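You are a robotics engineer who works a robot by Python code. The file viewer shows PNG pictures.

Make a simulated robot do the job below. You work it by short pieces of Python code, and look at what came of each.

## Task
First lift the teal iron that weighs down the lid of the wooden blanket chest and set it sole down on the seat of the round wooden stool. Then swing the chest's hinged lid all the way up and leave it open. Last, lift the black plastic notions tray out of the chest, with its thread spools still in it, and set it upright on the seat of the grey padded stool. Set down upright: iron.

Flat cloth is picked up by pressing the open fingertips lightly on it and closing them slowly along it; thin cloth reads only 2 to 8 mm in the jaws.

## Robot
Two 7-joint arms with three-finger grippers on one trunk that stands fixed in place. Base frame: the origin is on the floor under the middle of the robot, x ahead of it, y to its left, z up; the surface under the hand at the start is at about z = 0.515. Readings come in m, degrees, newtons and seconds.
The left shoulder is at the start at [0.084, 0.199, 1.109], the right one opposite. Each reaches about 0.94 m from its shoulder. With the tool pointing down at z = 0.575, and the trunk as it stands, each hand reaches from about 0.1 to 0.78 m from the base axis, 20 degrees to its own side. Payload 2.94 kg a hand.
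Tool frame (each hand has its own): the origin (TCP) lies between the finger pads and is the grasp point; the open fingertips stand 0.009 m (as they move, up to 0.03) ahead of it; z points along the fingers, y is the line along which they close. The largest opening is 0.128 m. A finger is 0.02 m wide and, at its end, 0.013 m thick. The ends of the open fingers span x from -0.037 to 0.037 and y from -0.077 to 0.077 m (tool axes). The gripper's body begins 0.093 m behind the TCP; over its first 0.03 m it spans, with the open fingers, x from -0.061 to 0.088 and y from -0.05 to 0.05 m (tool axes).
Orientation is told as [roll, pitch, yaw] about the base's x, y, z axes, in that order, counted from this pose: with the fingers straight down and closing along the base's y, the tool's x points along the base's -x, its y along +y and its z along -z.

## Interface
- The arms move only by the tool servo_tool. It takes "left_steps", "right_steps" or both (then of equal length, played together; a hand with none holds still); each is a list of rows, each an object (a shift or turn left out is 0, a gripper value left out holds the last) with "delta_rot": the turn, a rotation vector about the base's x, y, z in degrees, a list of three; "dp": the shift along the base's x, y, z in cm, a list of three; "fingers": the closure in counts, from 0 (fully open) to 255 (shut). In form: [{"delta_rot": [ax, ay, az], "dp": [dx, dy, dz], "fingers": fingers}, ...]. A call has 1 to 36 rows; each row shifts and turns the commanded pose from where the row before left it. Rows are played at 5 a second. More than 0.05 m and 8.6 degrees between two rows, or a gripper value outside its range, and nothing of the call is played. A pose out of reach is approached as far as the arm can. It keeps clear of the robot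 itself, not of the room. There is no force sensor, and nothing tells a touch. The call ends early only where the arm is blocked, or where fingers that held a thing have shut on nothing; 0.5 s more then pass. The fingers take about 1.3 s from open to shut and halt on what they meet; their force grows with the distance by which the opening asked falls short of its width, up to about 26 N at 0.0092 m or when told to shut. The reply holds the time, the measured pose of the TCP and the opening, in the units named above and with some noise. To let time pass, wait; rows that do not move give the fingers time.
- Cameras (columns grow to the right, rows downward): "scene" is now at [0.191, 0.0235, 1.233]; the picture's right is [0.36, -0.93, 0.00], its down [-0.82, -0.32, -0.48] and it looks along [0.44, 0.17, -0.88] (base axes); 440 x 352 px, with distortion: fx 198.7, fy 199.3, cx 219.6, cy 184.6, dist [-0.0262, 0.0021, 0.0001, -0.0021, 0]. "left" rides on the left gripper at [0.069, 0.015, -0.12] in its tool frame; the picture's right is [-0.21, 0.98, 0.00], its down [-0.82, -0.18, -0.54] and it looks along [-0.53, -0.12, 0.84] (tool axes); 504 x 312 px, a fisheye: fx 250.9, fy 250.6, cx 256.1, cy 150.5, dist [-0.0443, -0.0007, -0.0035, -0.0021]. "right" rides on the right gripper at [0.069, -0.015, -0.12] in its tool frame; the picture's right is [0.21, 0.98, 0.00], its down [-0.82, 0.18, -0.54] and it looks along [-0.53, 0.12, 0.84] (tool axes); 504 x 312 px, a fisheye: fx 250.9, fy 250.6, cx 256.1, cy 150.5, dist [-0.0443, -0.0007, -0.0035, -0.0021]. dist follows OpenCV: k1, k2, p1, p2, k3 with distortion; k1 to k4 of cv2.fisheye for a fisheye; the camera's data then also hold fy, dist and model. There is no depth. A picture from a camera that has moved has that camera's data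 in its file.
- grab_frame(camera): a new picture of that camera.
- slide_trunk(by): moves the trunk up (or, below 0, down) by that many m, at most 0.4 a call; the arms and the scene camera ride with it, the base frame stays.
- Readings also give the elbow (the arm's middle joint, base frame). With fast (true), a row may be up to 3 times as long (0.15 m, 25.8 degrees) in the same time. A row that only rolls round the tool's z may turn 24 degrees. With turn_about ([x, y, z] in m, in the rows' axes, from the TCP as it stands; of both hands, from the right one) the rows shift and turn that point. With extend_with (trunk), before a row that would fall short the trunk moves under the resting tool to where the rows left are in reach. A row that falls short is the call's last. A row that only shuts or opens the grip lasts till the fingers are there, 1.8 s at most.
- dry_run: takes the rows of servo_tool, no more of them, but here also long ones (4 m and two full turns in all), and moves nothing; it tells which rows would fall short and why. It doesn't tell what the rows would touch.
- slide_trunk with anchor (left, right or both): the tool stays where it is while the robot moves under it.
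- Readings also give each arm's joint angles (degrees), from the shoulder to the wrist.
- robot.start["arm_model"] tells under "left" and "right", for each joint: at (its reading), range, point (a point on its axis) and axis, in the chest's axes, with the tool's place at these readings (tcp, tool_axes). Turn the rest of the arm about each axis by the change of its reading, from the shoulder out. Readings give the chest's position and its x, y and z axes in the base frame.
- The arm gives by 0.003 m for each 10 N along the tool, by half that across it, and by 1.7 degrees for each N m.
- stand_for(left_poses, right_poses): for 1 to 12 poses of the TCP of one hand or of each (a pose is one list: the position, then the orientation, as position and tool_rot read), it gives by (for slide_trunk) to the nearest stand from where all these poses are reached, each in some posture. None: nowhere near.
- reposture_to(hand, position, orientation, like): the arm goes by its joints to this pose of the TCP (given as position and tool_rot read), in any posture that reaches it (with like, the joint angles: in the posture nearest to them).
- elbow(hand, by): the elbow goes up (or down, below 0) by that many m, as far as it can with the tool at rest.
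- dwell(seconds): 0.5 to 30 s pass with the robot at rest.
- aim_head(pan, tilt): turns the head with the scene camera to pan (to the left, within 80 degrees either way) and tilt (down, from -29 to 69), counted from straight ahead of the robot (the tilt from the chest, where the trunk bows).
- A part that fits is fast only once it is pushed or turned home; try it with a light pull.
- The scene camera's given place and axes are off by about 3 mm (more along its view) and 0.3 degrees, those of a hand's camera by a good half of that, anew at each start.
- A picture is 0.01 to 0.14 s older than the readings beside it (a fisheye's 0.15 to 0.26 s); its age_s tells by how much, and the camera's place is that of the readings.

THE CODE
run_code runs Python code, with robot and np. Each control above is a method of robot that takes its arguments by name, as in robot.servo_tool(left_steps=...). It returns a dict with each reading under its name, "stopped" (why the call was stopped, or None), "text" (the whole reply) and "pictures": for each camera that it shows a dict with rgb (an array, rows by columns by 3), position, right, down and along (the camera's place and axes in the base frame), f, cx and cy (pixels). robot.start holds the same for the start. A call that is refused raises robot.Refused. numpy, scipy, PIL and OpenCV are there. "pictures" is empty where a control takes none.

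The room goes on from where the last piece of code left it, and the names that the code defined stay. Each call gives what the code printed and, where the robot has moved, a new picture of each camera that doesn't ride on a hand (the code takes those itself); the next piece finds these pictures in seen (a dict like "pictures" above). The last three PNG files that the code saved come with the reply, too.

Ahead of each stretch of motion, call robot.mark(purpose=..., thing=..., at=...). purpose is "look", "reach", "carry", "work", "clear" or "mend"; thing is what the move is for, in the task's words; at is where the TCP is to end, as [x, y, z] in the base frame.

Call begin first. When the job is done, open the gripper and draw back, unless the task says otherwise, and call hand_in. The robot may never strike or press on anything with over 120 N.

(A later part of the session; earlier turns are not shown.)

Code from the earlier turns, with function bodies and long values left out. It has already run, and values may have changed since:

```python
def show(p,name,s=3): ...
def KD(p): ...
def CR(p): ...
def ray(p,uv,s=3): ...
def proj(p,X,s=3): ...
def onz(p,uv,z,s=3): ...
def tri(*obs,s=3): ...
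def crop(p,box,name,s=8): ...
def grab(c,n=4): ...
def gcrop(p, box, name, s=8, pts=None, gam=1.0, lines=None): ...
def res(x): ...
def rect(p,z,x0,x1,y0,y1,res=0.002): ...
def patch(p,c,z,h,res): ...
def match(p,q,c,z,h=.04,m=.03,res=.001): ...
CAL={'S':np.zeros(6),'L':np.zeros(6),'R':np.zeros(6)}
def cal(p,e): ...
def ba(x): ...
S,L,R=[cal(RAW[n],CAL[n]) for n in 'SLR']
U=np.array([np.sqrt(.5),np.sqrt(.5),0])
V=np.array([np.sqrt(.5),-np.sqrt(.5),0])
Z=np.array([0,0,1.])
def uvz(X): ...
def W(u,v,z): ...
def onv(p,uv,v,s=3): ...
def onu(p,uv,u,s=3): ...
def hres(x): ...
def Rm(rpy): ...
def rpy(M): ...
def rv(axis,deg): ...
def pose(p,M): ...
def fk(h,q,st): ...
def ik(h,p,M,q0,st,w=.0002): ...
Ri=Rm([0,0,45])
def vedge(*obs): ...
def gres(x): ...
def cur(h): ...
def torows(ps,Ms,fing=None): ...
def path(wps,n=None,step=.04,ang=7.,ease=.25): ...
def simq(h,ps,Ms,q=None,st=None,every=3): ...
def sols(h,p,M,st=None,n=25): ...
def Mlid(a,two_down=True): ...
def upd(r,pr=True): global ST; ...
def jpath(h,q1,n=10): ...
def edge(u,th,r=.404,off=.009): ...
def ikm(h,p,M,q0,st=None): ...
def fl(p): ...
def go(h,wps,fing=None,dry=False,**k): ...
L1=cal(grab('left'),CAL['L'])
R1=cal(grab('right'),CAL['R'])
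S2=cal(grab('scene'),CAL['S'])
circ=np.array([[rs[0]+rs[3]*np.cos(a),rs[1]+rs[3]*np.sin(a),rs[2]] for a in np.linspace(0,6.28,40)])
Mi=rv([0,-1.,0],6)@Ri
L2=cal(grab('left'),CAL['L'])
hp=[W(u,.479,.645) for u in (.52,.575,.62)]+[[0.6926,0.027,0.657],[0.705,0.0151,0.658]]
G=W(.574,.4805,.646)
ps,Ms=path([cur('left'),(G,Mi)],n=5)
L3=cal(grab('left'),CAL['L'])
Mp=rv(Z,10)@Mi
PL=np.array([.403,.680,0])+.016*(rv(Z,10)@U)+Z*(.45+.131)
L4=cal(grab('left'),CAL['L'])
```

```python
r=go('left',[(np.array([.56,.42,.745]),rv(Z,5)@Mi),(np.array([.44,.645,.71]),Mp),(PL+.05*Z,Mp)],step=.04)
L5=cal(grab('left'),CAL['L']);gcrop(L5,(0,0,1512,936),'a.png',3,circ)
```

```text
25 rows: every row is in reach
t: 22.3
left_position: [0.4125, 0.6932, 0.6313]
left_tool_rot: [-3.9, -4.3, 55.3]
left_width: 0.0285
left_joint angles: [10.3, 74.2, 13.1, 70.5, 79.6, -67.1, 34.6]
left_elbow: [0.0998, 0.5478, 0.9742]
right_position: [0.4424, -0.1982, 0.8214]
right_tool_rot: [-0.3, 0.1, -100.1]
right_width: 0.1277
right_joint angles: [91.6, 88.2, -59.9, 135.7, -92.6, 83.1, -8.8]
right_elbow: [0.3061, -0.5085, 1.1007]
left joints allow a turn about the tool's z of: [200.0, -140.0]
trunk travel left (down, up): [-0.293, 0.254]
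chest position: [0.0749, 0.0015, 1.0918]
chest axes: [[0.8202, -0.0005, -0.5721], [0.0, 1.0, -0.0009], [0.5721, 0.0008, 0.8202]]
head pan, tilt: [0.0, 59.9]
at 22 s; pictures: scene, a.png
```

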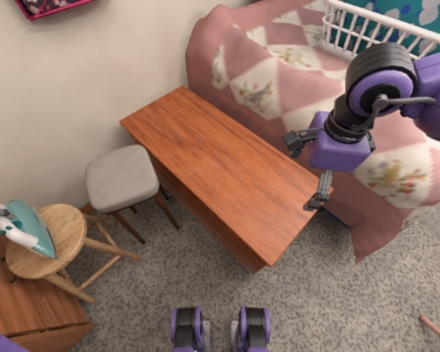

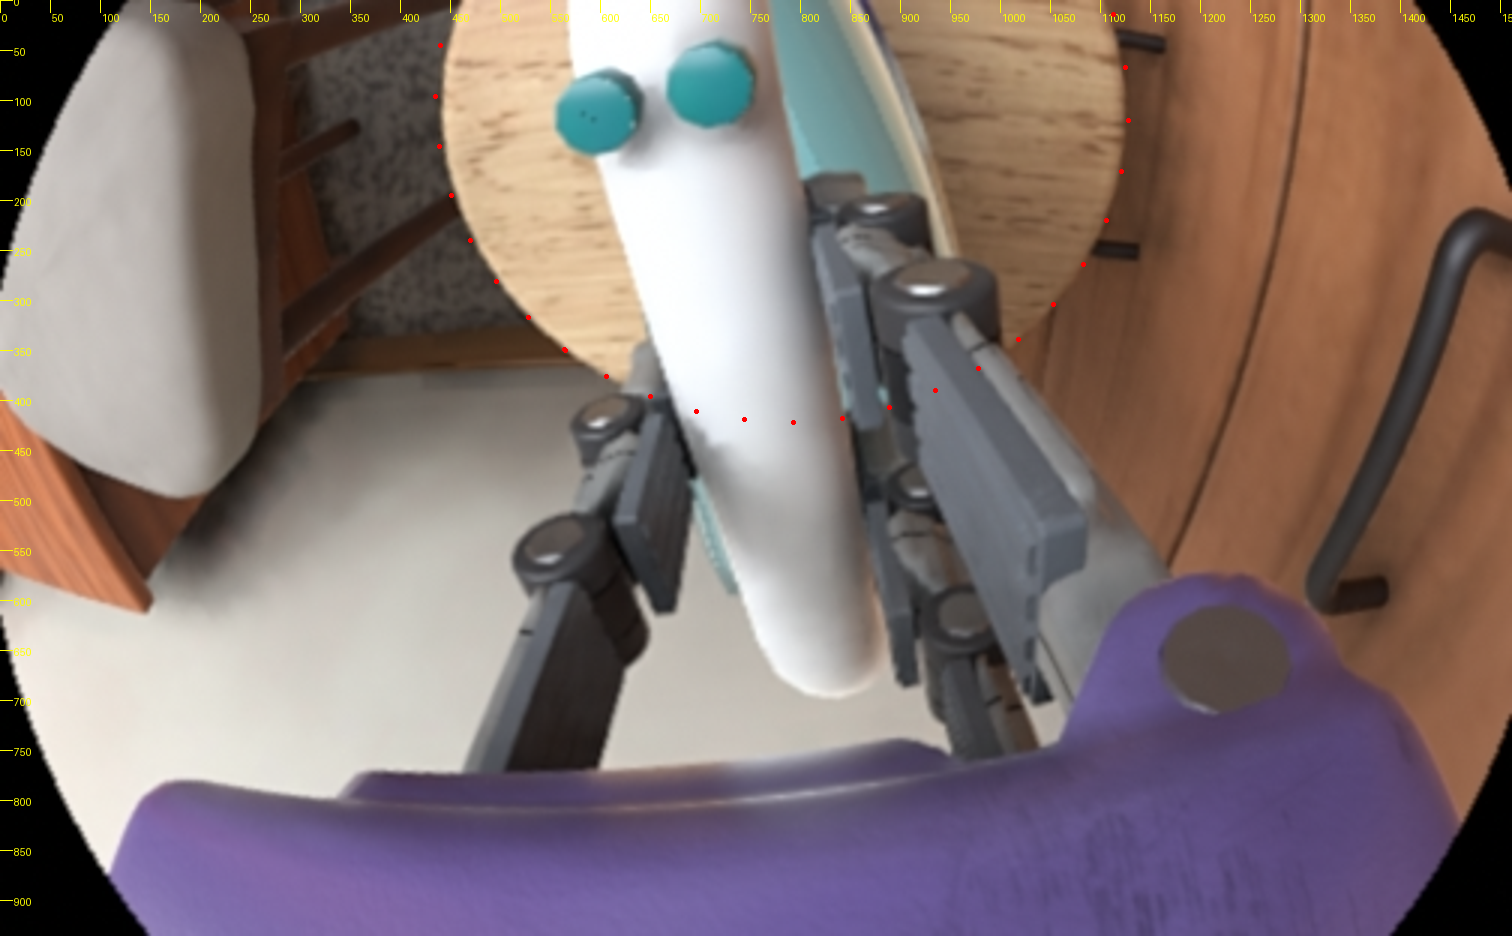

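```python
def sweep(p,q,uv,zs,h=.025,m=.006):
    out=[]
    for z in zs:
        c=onz(p,uv,z);mx,d,a,b=match(p,q,c,z,h=h,m=m);out.append((mx,z,d,a,b))
    mx,z,d,a,b=max(out,key=lambda t:t[0]);return round(mx,2),tri((p,a),(q,b))
for uv in [(1030,90),(1040,170),(540,230),(1020,60)]:
    for n,q in (('L1',L1),('L',L),('S2',S2),('S',S)):
        print(uv,n,sweep(L5,q,uv,np.arange(.435,.47,.005)))
```

```text
(1030, 90) L1 (0.85, (array([0.3197, 0.7405, 0.4463]), [0.0003, 0.0003]))
(1030, 90) L (0.0, (array([0.3271, 0.7163, 0.5197]), [0.0008, 0.0008]))
(1030, 90) S2 (0.82, (array([0.3193, 0.7413, 0.4432]), [0.0001, 0.0001]))
(1030, 90) S (0.8, (array([0.3193, 0.7412, 0.4435]), [0.0001, 0.0001]))
(1040, 170) L1 (0.7, (array([0.3391, 0.772 , 0.4411]), [0.0003, 0.0003]))
(1040, 170) L (0.51, (array([0.3436, 0.6586, 0.7107]), [0.0031, 0.0031]))
(1040, 170) S2 (0.63, (array([0.3392, 0.7712, 0.4422]), [0.0003, 0.0003]))
(1040, 170) S (0.61, (array([0.3393, 0.7713, 0.4419]), [0.0004, 0.0004]))
(540, 230) L1 (0.24, (array([0.5147, 0.6344, 0.429 ]), [0.0016, 0.0016]))
(540, 230) L (0.88, (array([0.5088, 0.6358, 0.4425]), [0.0, 0.0]))
(540, 230) S2 (0.73, (array([0.5079, 0.6361, 0.4471]), [0.0013, 0.0013]))
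(540, 230) S (0.74, (array([0.5074, 0.6361, 0.4469]), [0.0009, 0.0009]))
(1020, 60) L1 (0.52, (array([0.3149, 0.7293, 0.4444]), [0.0011, 0.0011]))
(1020, 60) L (0.0, (array([0.3211, 0.7123, 0.5009]), [0.0009, 0.0009]))
(1020, 60) S2 (0.58, (array([0.3143, 0.7281, 0.4463]), [0.0002, 0.0002]))
(1020, 60) S (0.59, (array([0.3144, 0.7282, 0.4457]), [0.0003, 0.0003]))
at 22 s; pictures: none, as the robot has not moved
```

```python
PL[2]=.5745
robot.mark(purpose='carry',thing='teal iron',at=fl(PL))
r=go('left',[(PL,Mp)],n=6,ease=.4)
L6=cal(grab('left'),CAL['L']);show(L6,'a.png');S3=cal(grab('scene'),CAL['S']);gcrop(S3,(0,540,360,900),'b.png',8)
```

```text
6 rows: every row is in reach
t: 23.8
left_position: [0.4135, 0.6936, 0.579]
left_tool_rot: [-4.2, -4.1, 55.3]
left_width: 0.0285
left_joint angles: [17.3, 69.7, 7.5, 63.5, 76.8, -64.5, 30.8]
left_elbow: [0.1165, 0.5351, 0.935]
right_position: [0.4415, -0.1996, 0.822]
right_tool_rot: [-0.3, 0.2, -100.1]
right_width: 0.1277
right_joint angles: [91.6, 88.2, -59.9, 135.7, -92.6, 83.1, -8.8]
right_elbow: [0.3061, -0.5085, 1.1007]
left joints allow a turn about the tool's z of: [200.0, -210.0]
trunk travel left (down, up): [-0.293, 0.254]
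chest position: [0.0745, 0.0004, 1.0928]
chest axes: [[0.8207, 0.0, -0.5714], [0.0, 1.0, 0.0001], [0.5714, 0.0, 0.8207]]
head pan, tilt: [0.0, 59.9]
at 24 s; pictures: scene, a.png, b.png
```

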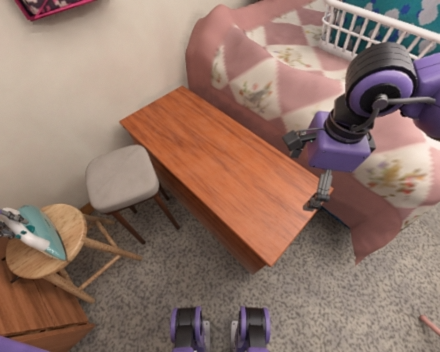

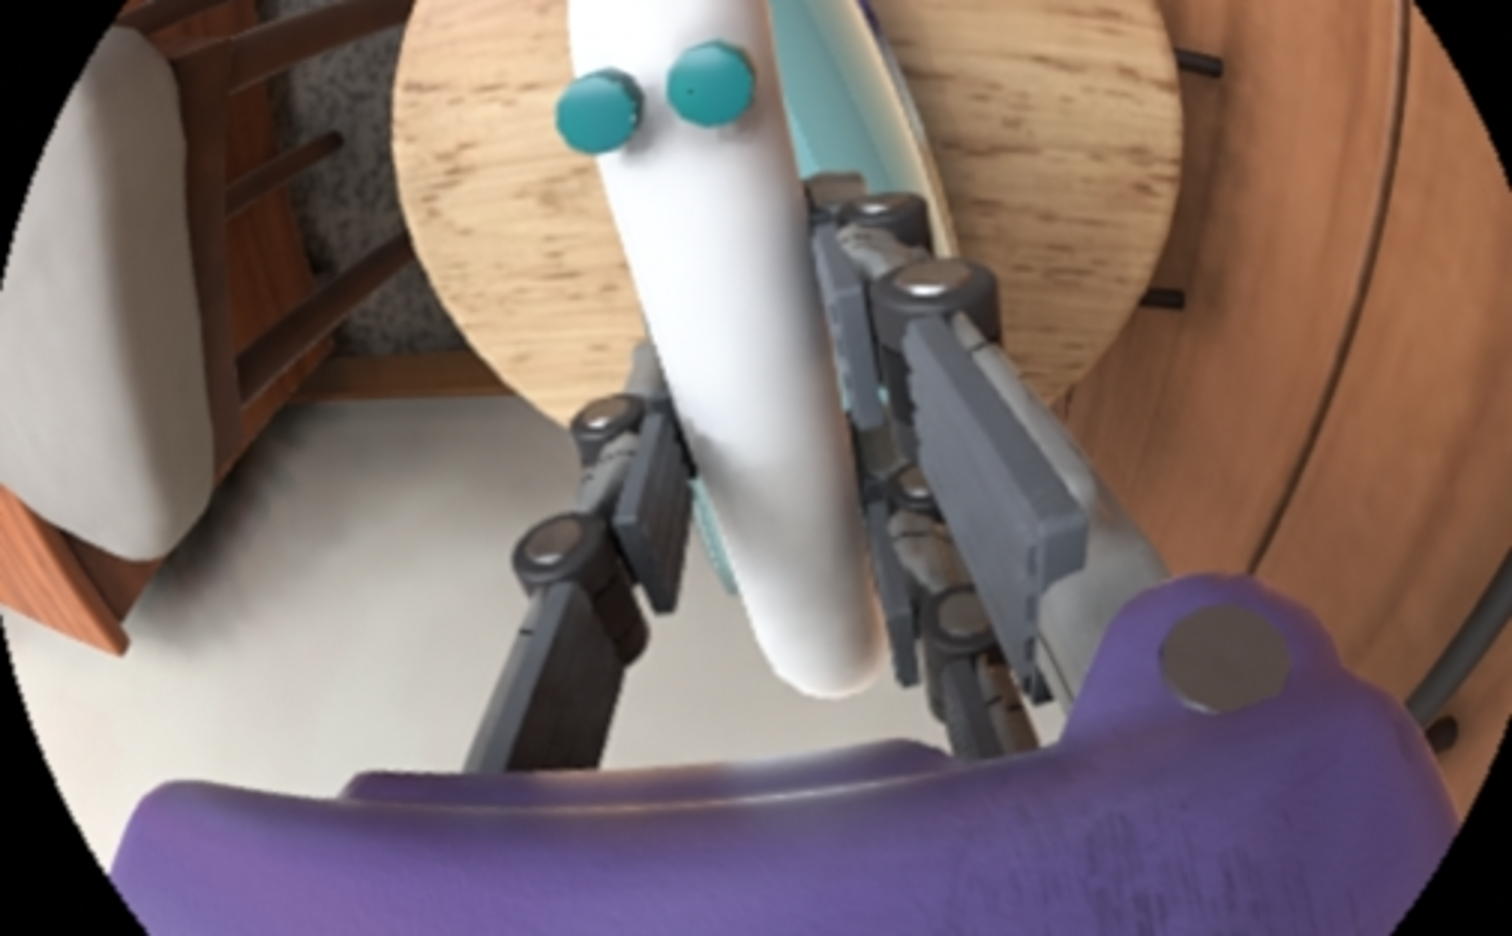

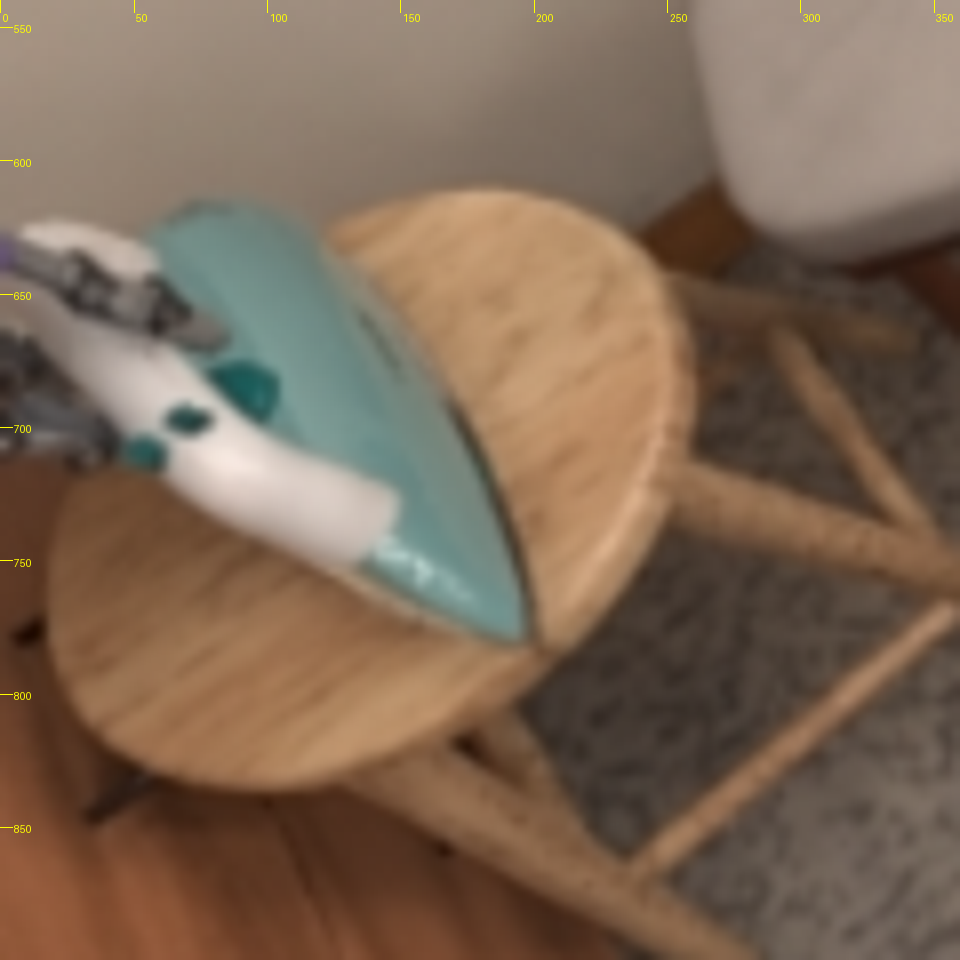

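```python
gcrop(L5,(0,380,270,650),'a.png',11,gam=.7);gcrop(L1,(660,500,860,740),'b.png',12,gam=.7);gcrop(S3,(330,330,480,480),'c.png',18,gam=.7)
for p in (L,L1,L5,L6,S,S3): print(uvz(p['position']))
```

```text
[ 0.5558 -0.0537  1.2267]
[0.6154 0.1341 0.9443]
[ 0.702  -0.2105  0.7422]
[ 0.703  -0.2092  0.6929]
[0.1498 0.1167 1.2331]
[0.1431 0.1422 1.2068]
at 24 s; pictures: a.png, b.png, c.png
```

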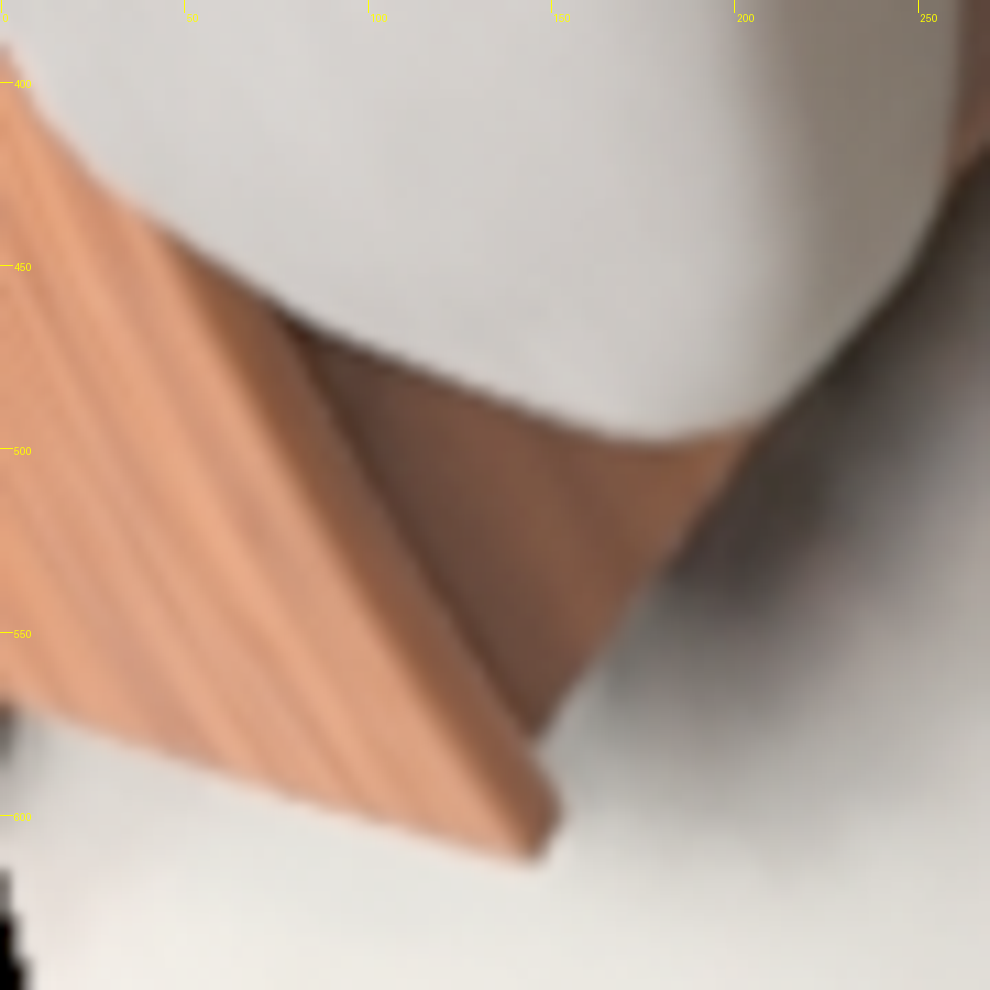

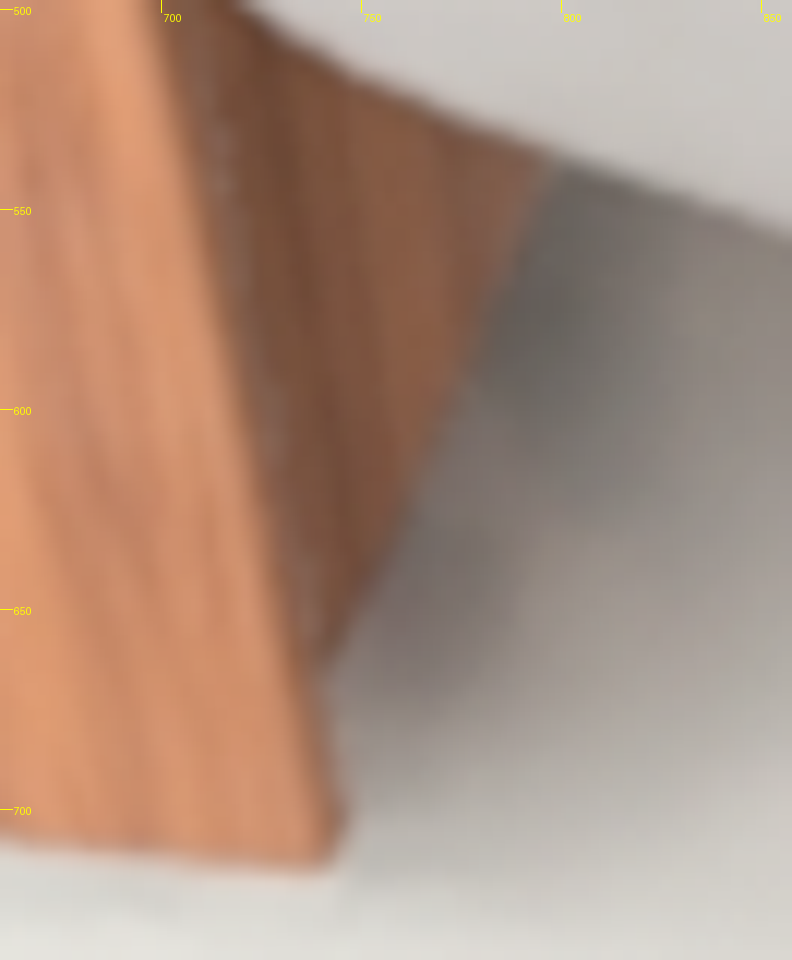

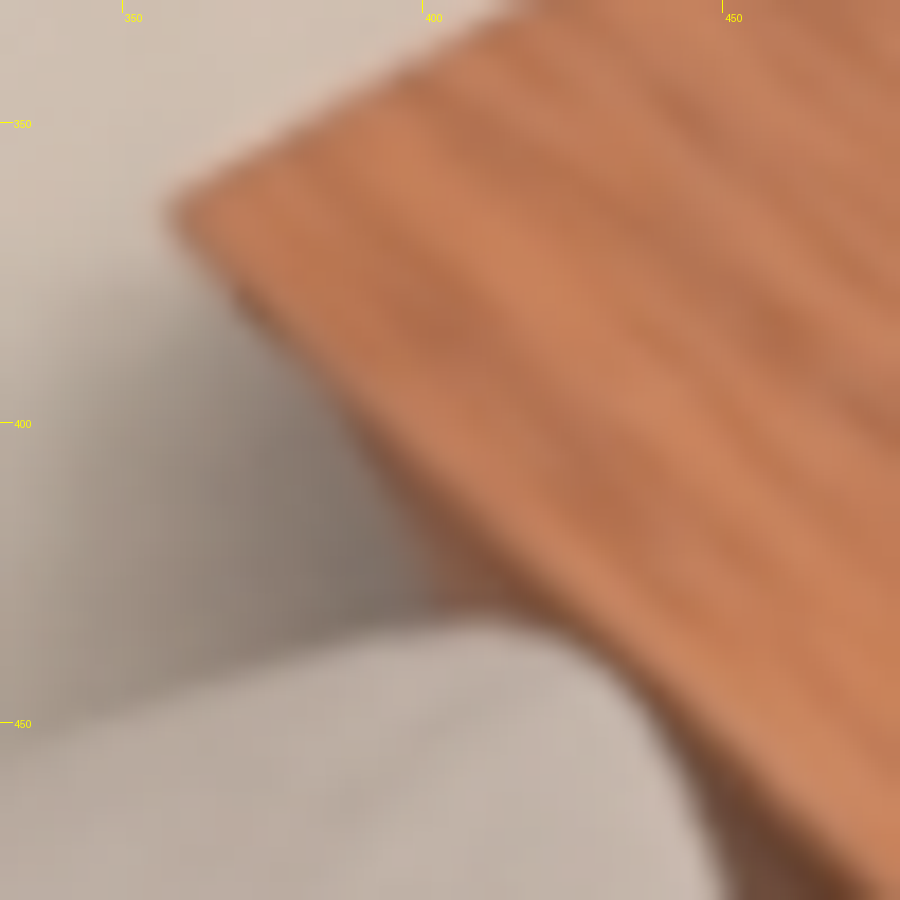

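```python
print('lid corner',vedge((L5,(146,614)),(L5,(154,601)),(L1,(742,715)),(L1,(747,704)),(S3,(356.5,365)),(L,(933,533))))
print('body corner',vedge((L5,(148,577)),(L5,(202,503)),(L1,(743,660)),(L1,(795,543)),(S3,(400,425)),(L,(915,515))))
print('lid corner',vedge((L5,(146,614)),(L5,(154,601)),(L1,(742,715)),(L1,(747,704))))
print('body corner',vedge((L5,(148,577)),(L5,(202,503)),(L1,(743,660)),(L1,(795,543))))
print(onv(L5,(95,525),.326),onv(L5,(109,522),.326),onv(L5,(143,612),.326),onv(L5,(154,600),.326))
for p,uv in [(R1,(528,97)),(R1,(610,2)),(R1,(956,521)),(R1,(1468,100)),(L3,(1203,100)),(L3,(1180,480)),(L2,(1098,20)),(L3,(140,50)),(L3,(400,600))]: print(uvz(onz(p,uv,.514)))
```

```text
lid corner (array([1.0472, 0.3268, 0.    ]), array([-0.0007, -0.0008,  0.0015,  0.0011, -0.0025,  0.0012]))
body corner (array([1.0384, 0.3417, 0.    ]), array([ 0.0003, -0.0022,  0.0024,  0.002 , -0.0035,  0.0007]))
lid corner (array([1.0498, 0.3294, 0.    ]), array([ 0.0001, -0.0001,  0.0002, -0.0002]))
body corner (array([1.0421, 0.346 , 0.    ]), array([ 0.0013, -0.0013,  0.0002, -0.0002]))
[0.9547 0.326  0.5051] [0.964 0.326 0.491] [1.0436 0.326  0.5125] [1.0471 0.326  0.4952]
[0.0959 0.3278 0.514 ]
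[0.1689 0.3233 0.514 ]
[0.0953 0.7364 0.514 ]
[0.698  0.7357 0.514 ]
[0.5536 0.326  0.514 ]
[0.7267 0.3254 0.514 ]
[0.5266 0.3248 0.514 ]
[0.4083 0.737  0.514 ]
[0.7493 0.7447 0.514 ]
at 24 s; pictures: none, as the robot has not moved
```

```python
def tool_ray(h,p,uv):
    sg=1 if h=='left' else -1
    st=robot.start;M=Rm(st[h+'_tool_rot']);base=L if h=='left' else R
    o,d=ray(base,uv);return M.T@(o-np.array(st[h+'_position'])),M.T@d
for w,uvs in [(.128,[(455,425),(490,497)]),(.0835,[(567,367),(597,440)])]:
    for uv in uvs:
        o,d=tool_ray('left',None,uv);print(w,o,o+d*(-w/2-o[1])/d[1])
for uv in [(461,292),(463,378)]:
    o,d=tool_ray('right',None,uv);print('R',o,o+d*(-.1277/2-o[1])/d[1])
UL=.24
def tcp_from_tip(tip,M,w=.06,zt=.027): return tip-M@np.array([0,-w/2,zt])
for a0 in (25,30,35):
    M=Mlid(a0,False)
    wp=[cur('right'),(tcp_from_tip(W(UL,.27,.56),Mlid(a0+10,False)),Mlid(a0+10,False)),(tcp_from_tip(W(UL,.295,.485),M),M),(tcp_from_tip(W(UL,.339,.48),M),M)]+[(edge(UL,t,.39),Mlid(a0+t*.45,False)) for t in range(10,111,10)]
    print(a0,robot.dry_run(right_steps=torows([w[0] for w in wp],[w[1] for w in wp]))['text'])
```

```text
0.128 [ 0.0671  0.0153 -0.1182] [ 0.0087 -0.064   0.0074]
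0.128 [ 0.0671  0.0153 -0.1182] [-0.0103 -0.064   0.0077]
0.0835 [ 0.0671  0.0153 -0.1182] [ 0.0088 -0.0418  0.0234]
0.0835 [ 0.0671  0.0153 -0.1182] [-0.011  -0.0418  0.0248]
R [ 0.0678 -0.0167 -0.1214] [ 0.0118 -0.0639  0.0044]
R [ 0.0678 -0.0167 -0.1214] [-0.0083 -0.0639  0.0071]
25 every row is in reach
30 every row is in reach
35 every row is in reach
at 24 s; pictures: scene
```

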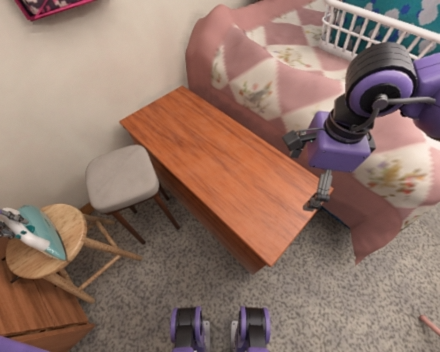

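```python
A0=22;Ma=Mlid(A0,False)
pL,ML=cur('left')
up=pL-.1*ML[:,2]
robot.mark(purpose='clear',thing='teal iron',at=fl(up))
ps,Ms=path([(pL,ML),(up,ML)],n=4,ease=.2)
upd(robot.servo_tool(left_steps=[{'fingers':90}]+torows(ps,Ms)),False)
L7=cal(grab('left',2),CAL['L']);show(L7,'a.png',2)
waitL=np.array([.54,.46,.76]);Mw=Rm([0,-10,20])
wr=[cur('right'),(tcp_from_tip(W(UL,.28,.6),Mlid(A0+14,False)),Mlid(A0+14,False)),(tcp_from_tip(W(UL,.295,.482),Ma,zt=.029),Ma)]
ps,Ms=path(wr,ang=7.5);n=len(ps)-1
rr=torows(ps,Ms,[135]*n)
pl,Ml=path([cur('left'),(np.array([.43,.65,.73]),Rm([0,-6,48])),(waitL,Mw)],n=n);lr=torows(pl,Ml)
t=robot.dry_run(left_steps=lr,right_steps=rr)['text'];print(n,t)
if 'every row' in t:
    robot.mark(purpose='reach',thing="chest's hinged lid",at=fl(wr[-1][0]))
    upd(robot.servo_tool(left_steps=lr,right_steps=rr))
    R2=cal(grab('right'),CAL['R'])
    lp=np.array([W(u,v,z) for u in np.arange(.095,.5,.02) for v,z in ((.326,.514),(.326,.497))])
    gcrop(R2,(0,0,1512,936),'b.png',3,lp,gam=.8)
```

```text
16 right hand would fall short: row 4, 5, 6, 7, 8 (row 4: joint 4, 6 at its end (1 is at the shoulder); short by 0.019 m and 4.0 degrees; another posture of the arm reaches the last pose; with extend_with the robot looks for a place from which the rows are in reach)
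at 26 s; pictures: scene, a.png
```

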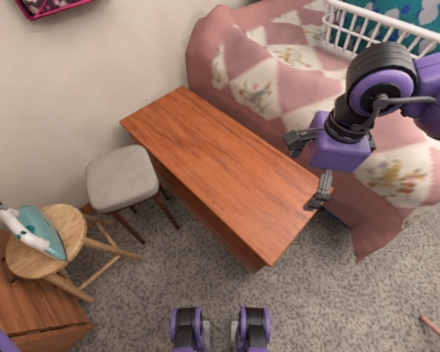

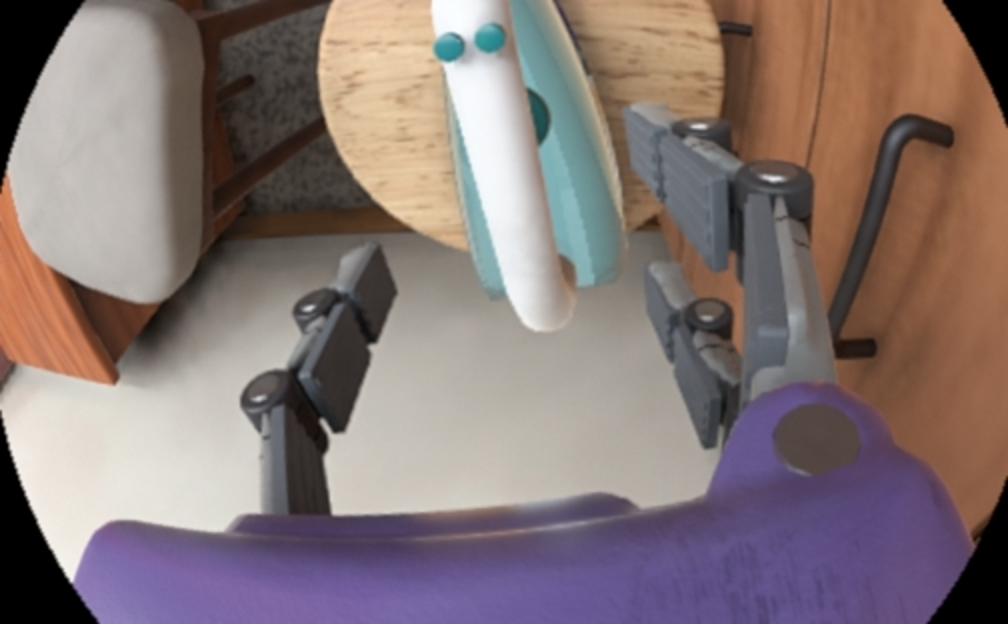

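```python
wr=[cur('right'),(W(.24,.34,.69),rv(Z,15)@Mlid(70,False)),(tcp_from_tip(W(UL,.282,.55),Mlid(A0+16,False)),Mlid(A0+16,False)),(tcp_from_tip(W(UL,.295,.482),Ma,zt=.029),Ma)]
wall=wr+[(tcp_from_tip(W(UL,.339,.482),Ma,zt=.029),Ma)]+[(edge(UL,t,.39),Mlid(A0+t*.52,False)) for t in range(10,111,10)]
t0=robot.dry_run(right_steps=torows([w[0] for w in wall],[w[1] for w in wall]))['text'];print(t0)
ps,Ms=path(wr,ang=7.8,ease=.18);n=len(ps)-1
rr=torows(ps,Ms,[135]*n)
pl,Ml=path([cur('left'),(np.array([.43,.65,.73]),Rm([0,-6,48])),(waitL,Mw)],n=n);lr=torows(pl,Ml)
t=robot.dry_run(left_steps=lr,right_steps=rr)['text'];print(n,t)
if 'every row' in t and 'every row' in t0:
    robot.mark(purpose='reach',thing="chest's hinged lid",at=fl(wr[-1][0]))
    upd(robot.servo_tool(left_steps=lr,right_steps=rr))
    R2=cal(grab('right'),CAL['R']);L8=cal(grab('left'),CAL['L'])
    lp=np.array([W(u,v,z) for u in np.arange(.095,.5,.02) for v,z in ((.326,.514),(.326,.497))])
    gcrop(R2,(0,0,1512,936),'b.png',3,lp,gam=.8);show(L8,'a.png')
```

```text
every row is in reach
14 every row is in reach
t: 29.4
left_position: [0.5392, 0.4577, 0.7583]
left_tool_rot: [0.1, -10.0, 20.1]
left_width: 0.0825
left_joint angles: [31.5, 90.1, -6.1, 105.0, 76.9, -73.6, 46.0]
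left_elbow: [0.1875, 0.5515, 1.0524]
right_position: [0.3662, -0.0272, 0.5194]
right_tool_rot: [68.1, 0.0, -135.1]
right_width: 0.0603
right_joint angles: [94.4, -6.1, -136.4, 78.5, -123.5, 112.6, 93.3]
right_elbow: [0.3636, -0.0339, 0.8615]
left joints allow a turn about the tool's z of: [220.0, -150.0]
right joints allow a turn about the tool's z of: [80.0, -80.0]
trunk travel left (down, up): [-0.293, 0.254]
chest position: [0.0744, 0.0001, 1.0911]
chest axes: [[0.8205, 0.0, -0.5716], [0.0, 1.0, 0.0], [0.5716, 0.0, 0.8205]]
head pan, tilt: [0.0, 59.9]
at 29 s; pictures: scene, b.png, a.png
```

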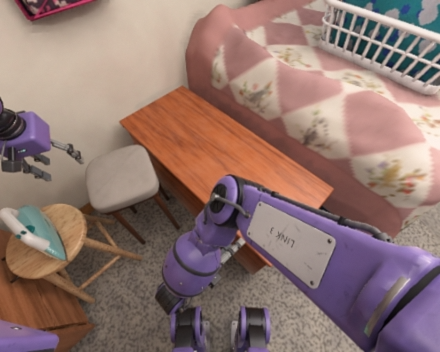

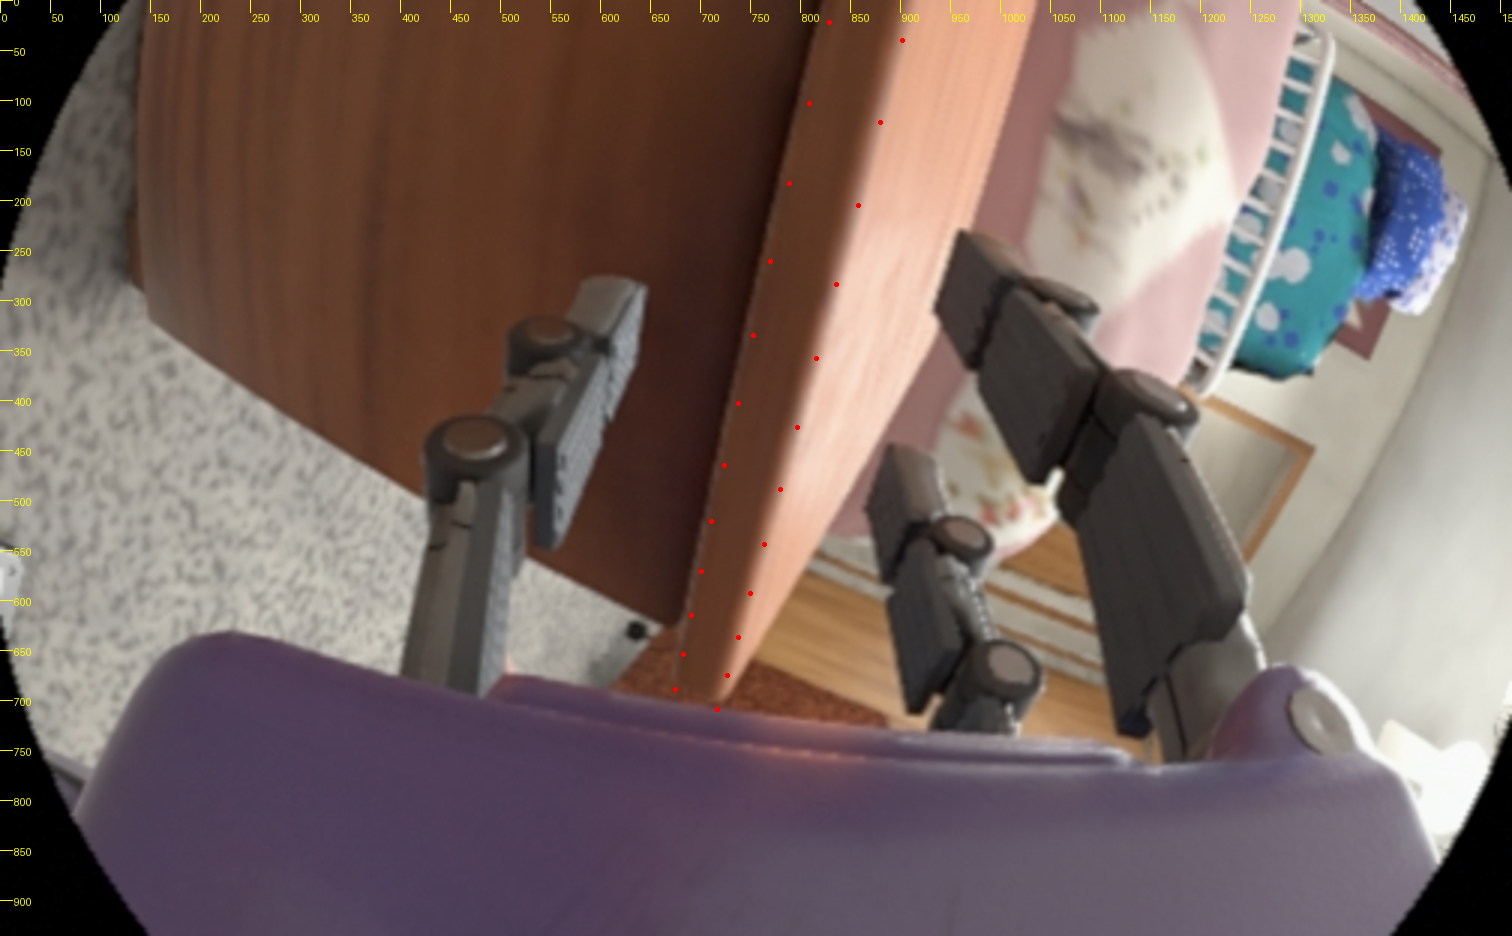

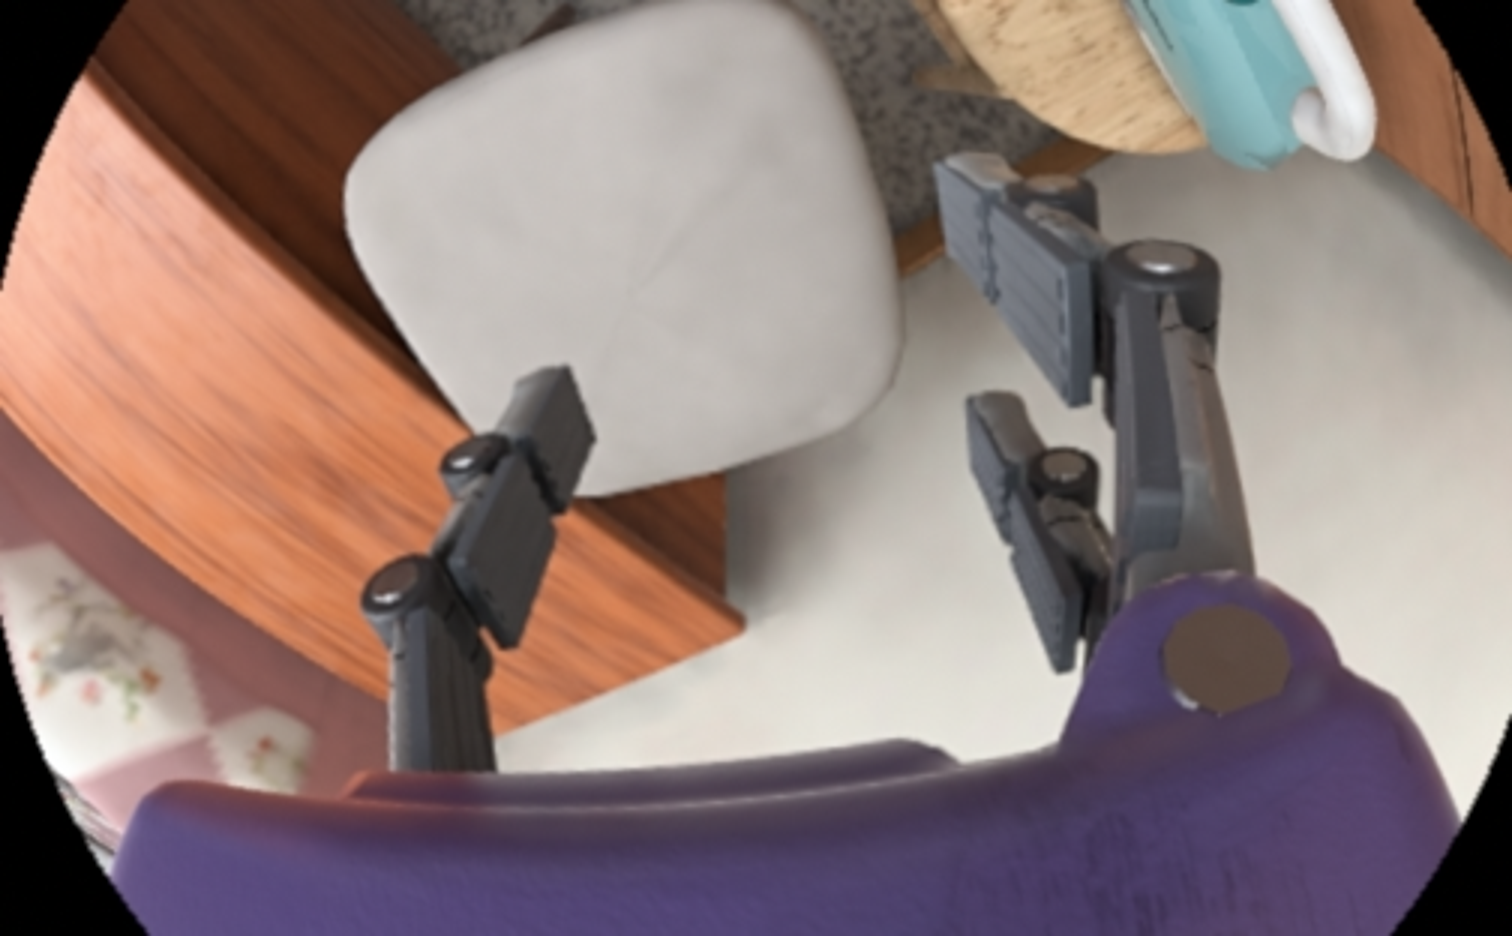

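```python
print(vedge((S,(800,846)),(S,(845,833.5)),(R2,(150,318)),(R2,(420,497)),(R2,(540,562)),(R2,(660,621)),(S2,(762,822)),(S2,(797,795))))
print('lid',vedge((S,(858,845)),(R2,(675,690)),(R2,(718,705)),(S2,(812,800))))
print(onv(R2,(812,20),.326),onv(R2,(730,400),.326),onv(R2,(790,425),.326))
pR,MR=cur('right')
for uv in [(647,287),(640,366)]:
    o,d=ray(R2,uv);o=MR.T@(o-pR);d=MR.T@d;t=o+d*(-.0603/2-o[1])/d[1];print(t,uvz(pR+MR@t))
print(proj(R2,[pR+MR@np.array([x,-.0302,z]) for x in (.01,-.01) for z in (.026,.029)]))
```

```text
(array([0.0991, 0.3488, 0.    ]), array([ 0.0021, -0.0007,  0.    ,  0.0007, -0.    , -0.0007, -0.0003,
       -0.0011]))
lid (array([0.0896, 0.331 , 0.    ]), array([ 0.0005,  0.001 , -0.001 , -0.0005]))
[0.3146 0.326  0.493 ] [0.2152 0.326  0.4946] [0.2148 0.326  0.512 ]
[ 0.0077 -0.0301  0.0406] [0.2473 0.3046 0.4763]
[-0.0203 -0.0302  0.0553] [0.2193 0.3182 0.4708]
[[638.0332 300.3865]
 [640.2869 295.3707]
 [625.7991 383.04  ]
 [628.0393 376.9239]]
at 29 s; pictures: none, as the robot has not moved
```

```python
HV,HZ,RL=.735,.495,.407
def lidpose(th,d,w,a=None):
    a=A0+.52*th if a is None else a
    M=Mlid(a,False);E=W(UL,HV,HZ)+rv(U,th)@(-RL*V)
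    tip=E+d*(rv(U,max(a,th))@V)
    return tcp_from_tip(tip,M,w,.029),M
def cnt(w): return 135+(.0603-w)/.0005
ins=(tcp_from_tip(W(UL,.341,.484),Ma,zt=.029),Ma)
ps,Ms=path([cur('right'),ins],n=3,ease=.3);rows1=torows(ps,Ms)
ths=[.5,2,4.5,7.5,11,15,19.5,24,29,34,39,44,49,54,59,64,69,73,75]
ds=np.interp(ths,[0,4.5,24],[.014,.014,.035]);ws=np.interp(ths,[0,30,64],[.0603,.0603,.043])
seq=[ins]+[lidpose(t,d,w) for t,d,w in zip(ths,ds,ws)]
rows2=torows([s[0] for s in seq],[s[1] for s in seq],[cnt(w) for w in ws])
t=robot.dry_run(right_steps=rows1+rows2)['text'];print(t)
if 'every row' in t:
    robot.mark(purpose='reach',thing="chest's hinged lid",at=fl(ins[0]))
    upd(robot.servo_tool(right_steps=rows1),False);print(uvz(cur('right')[0]-ins[0]))
    robot.mark(purpose='work',thing="chest's hinged lid",at=fl(lidpose(100,.035,.043)[0]))
    upd(robot.servo_tool(right_steps=rows2[:5]));print(uvz(cur('right')[0]-seq[5][0]))
    R3=cal(grab('right'),CAL['R']);show(R3,'a.png')
```

```text
every row is in reach
[0.0001 0.0003 0.0004]
t: 31.9
left_position: [0.5403, 0.4587, 0.7585]
left_tool_rot: [0.0, -9.9, 20.1]
left_width: 0.0825
left_joint angles: [31.5, 90.0, -6.2, 104.9, 76.9, -73.6, 46.0]
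left_elbow: [0.1875, 0.5515, 1.0524]
right_position: [0.4073, -0.0673, 0.5999]
right_tool_rot: [61.1, 0.3, -134.6]
right_width: 0.0644
right_joint angles: [110.7, 5.6, -133.1, 103.6, -119.8, 107.2, 99.1]
right_elbow: [0.441, -0.0686, 0.9579]
right joints allow a turn about the tool's z of: [70.0, -80.0]
trunk travel left (down, up): [-0.293, 0.254]
chest position: [0.0749, 0.0004, 1.093]
chest axes: [[0.8206, -0.0004, -0.5714], [0.0, 1.0, -0.0007], [0.5714, 0.0006, 0.8206]]
head pan, tilt: [0.0, 59.9]
[ 0.0004 -0.0068 -0.0032]
at 32 s; pictures: scene, a.png
```

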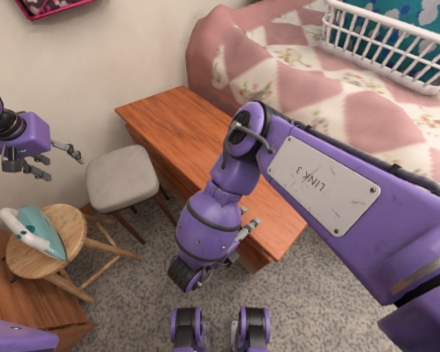

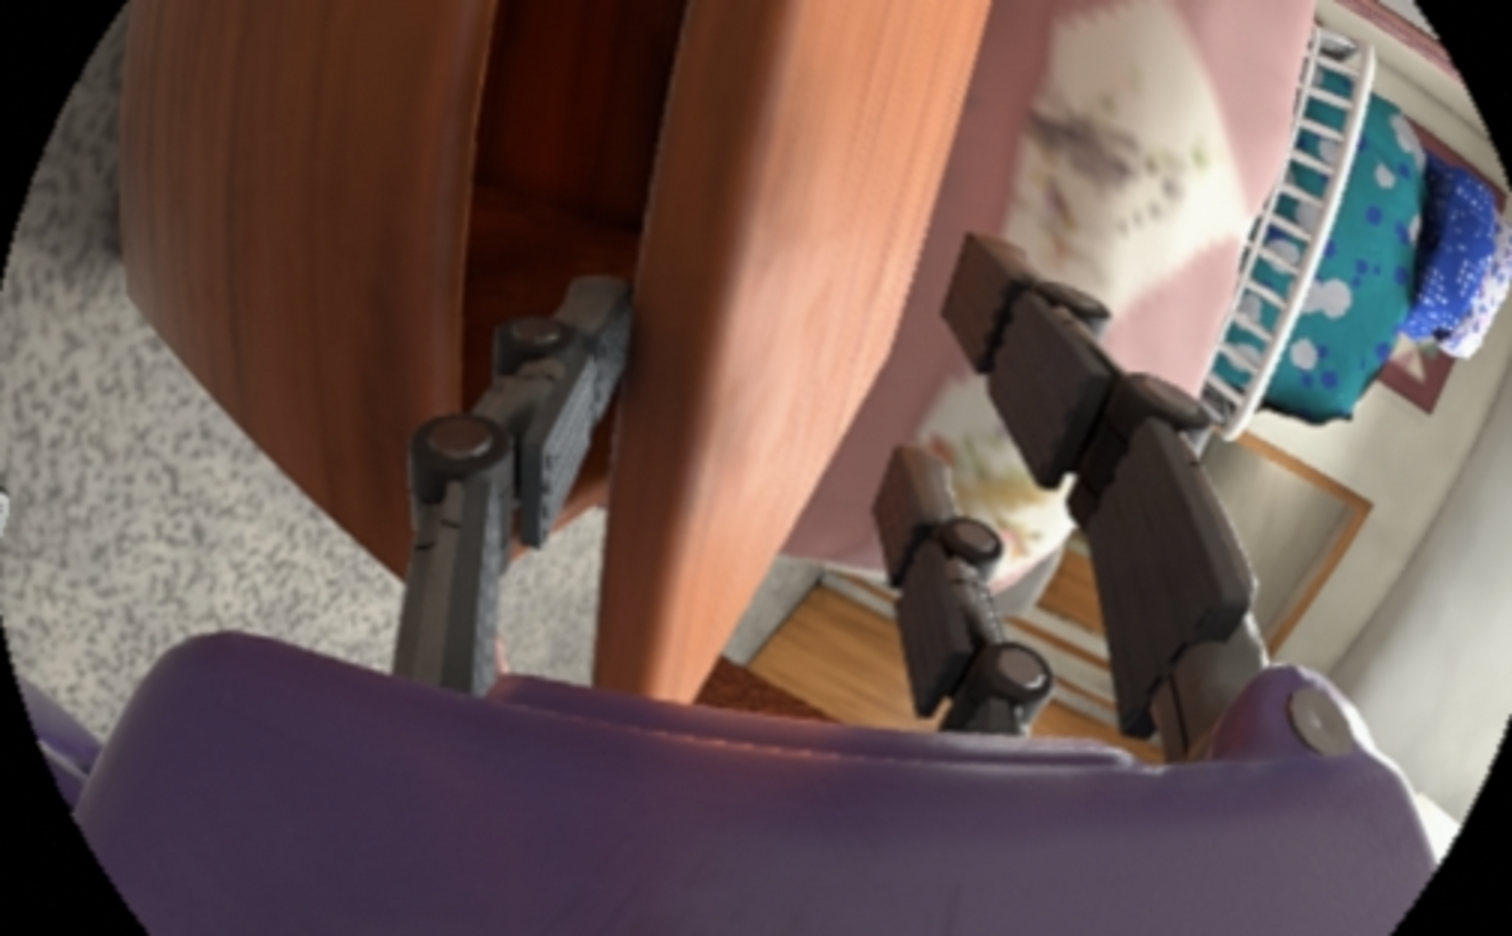

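```python
S4=cal(grab('scene'),CAL['S']);L9=cal(grab('left'),CAL['L'])
def lidpts(th,hv=None,hz=None):
    H=W(0,HV if hv is None else hv,HZ if hz is None else hz)
    return np.array([H+rv(U,th)@(W(u,v,z)-H) for u in (.092,.5,1.045) for v,z in ((.327,.513),(.327,.495),(.736,.513))])
gcrop(S4,(300,220,1050,860),'a.png',4,lidpts(10.2));gcrop(R3,(400,0,1100,760),'b.png',4,np.array([W(u,HV,HZ)+rv(U,10.2)@(-RL*V+t*Z) for u in np.arange(.1,.4,.03) for t in (0,.018)]))
pR,MR=cur('right');print(MR.T@(W(UL,HV,HZ)+rv(U,10.2)@(-RL*V)-pR))
```

```text
[-0.0006 -0.0293  0.0148]
at 32 s; pictures: a.png, b.png
```

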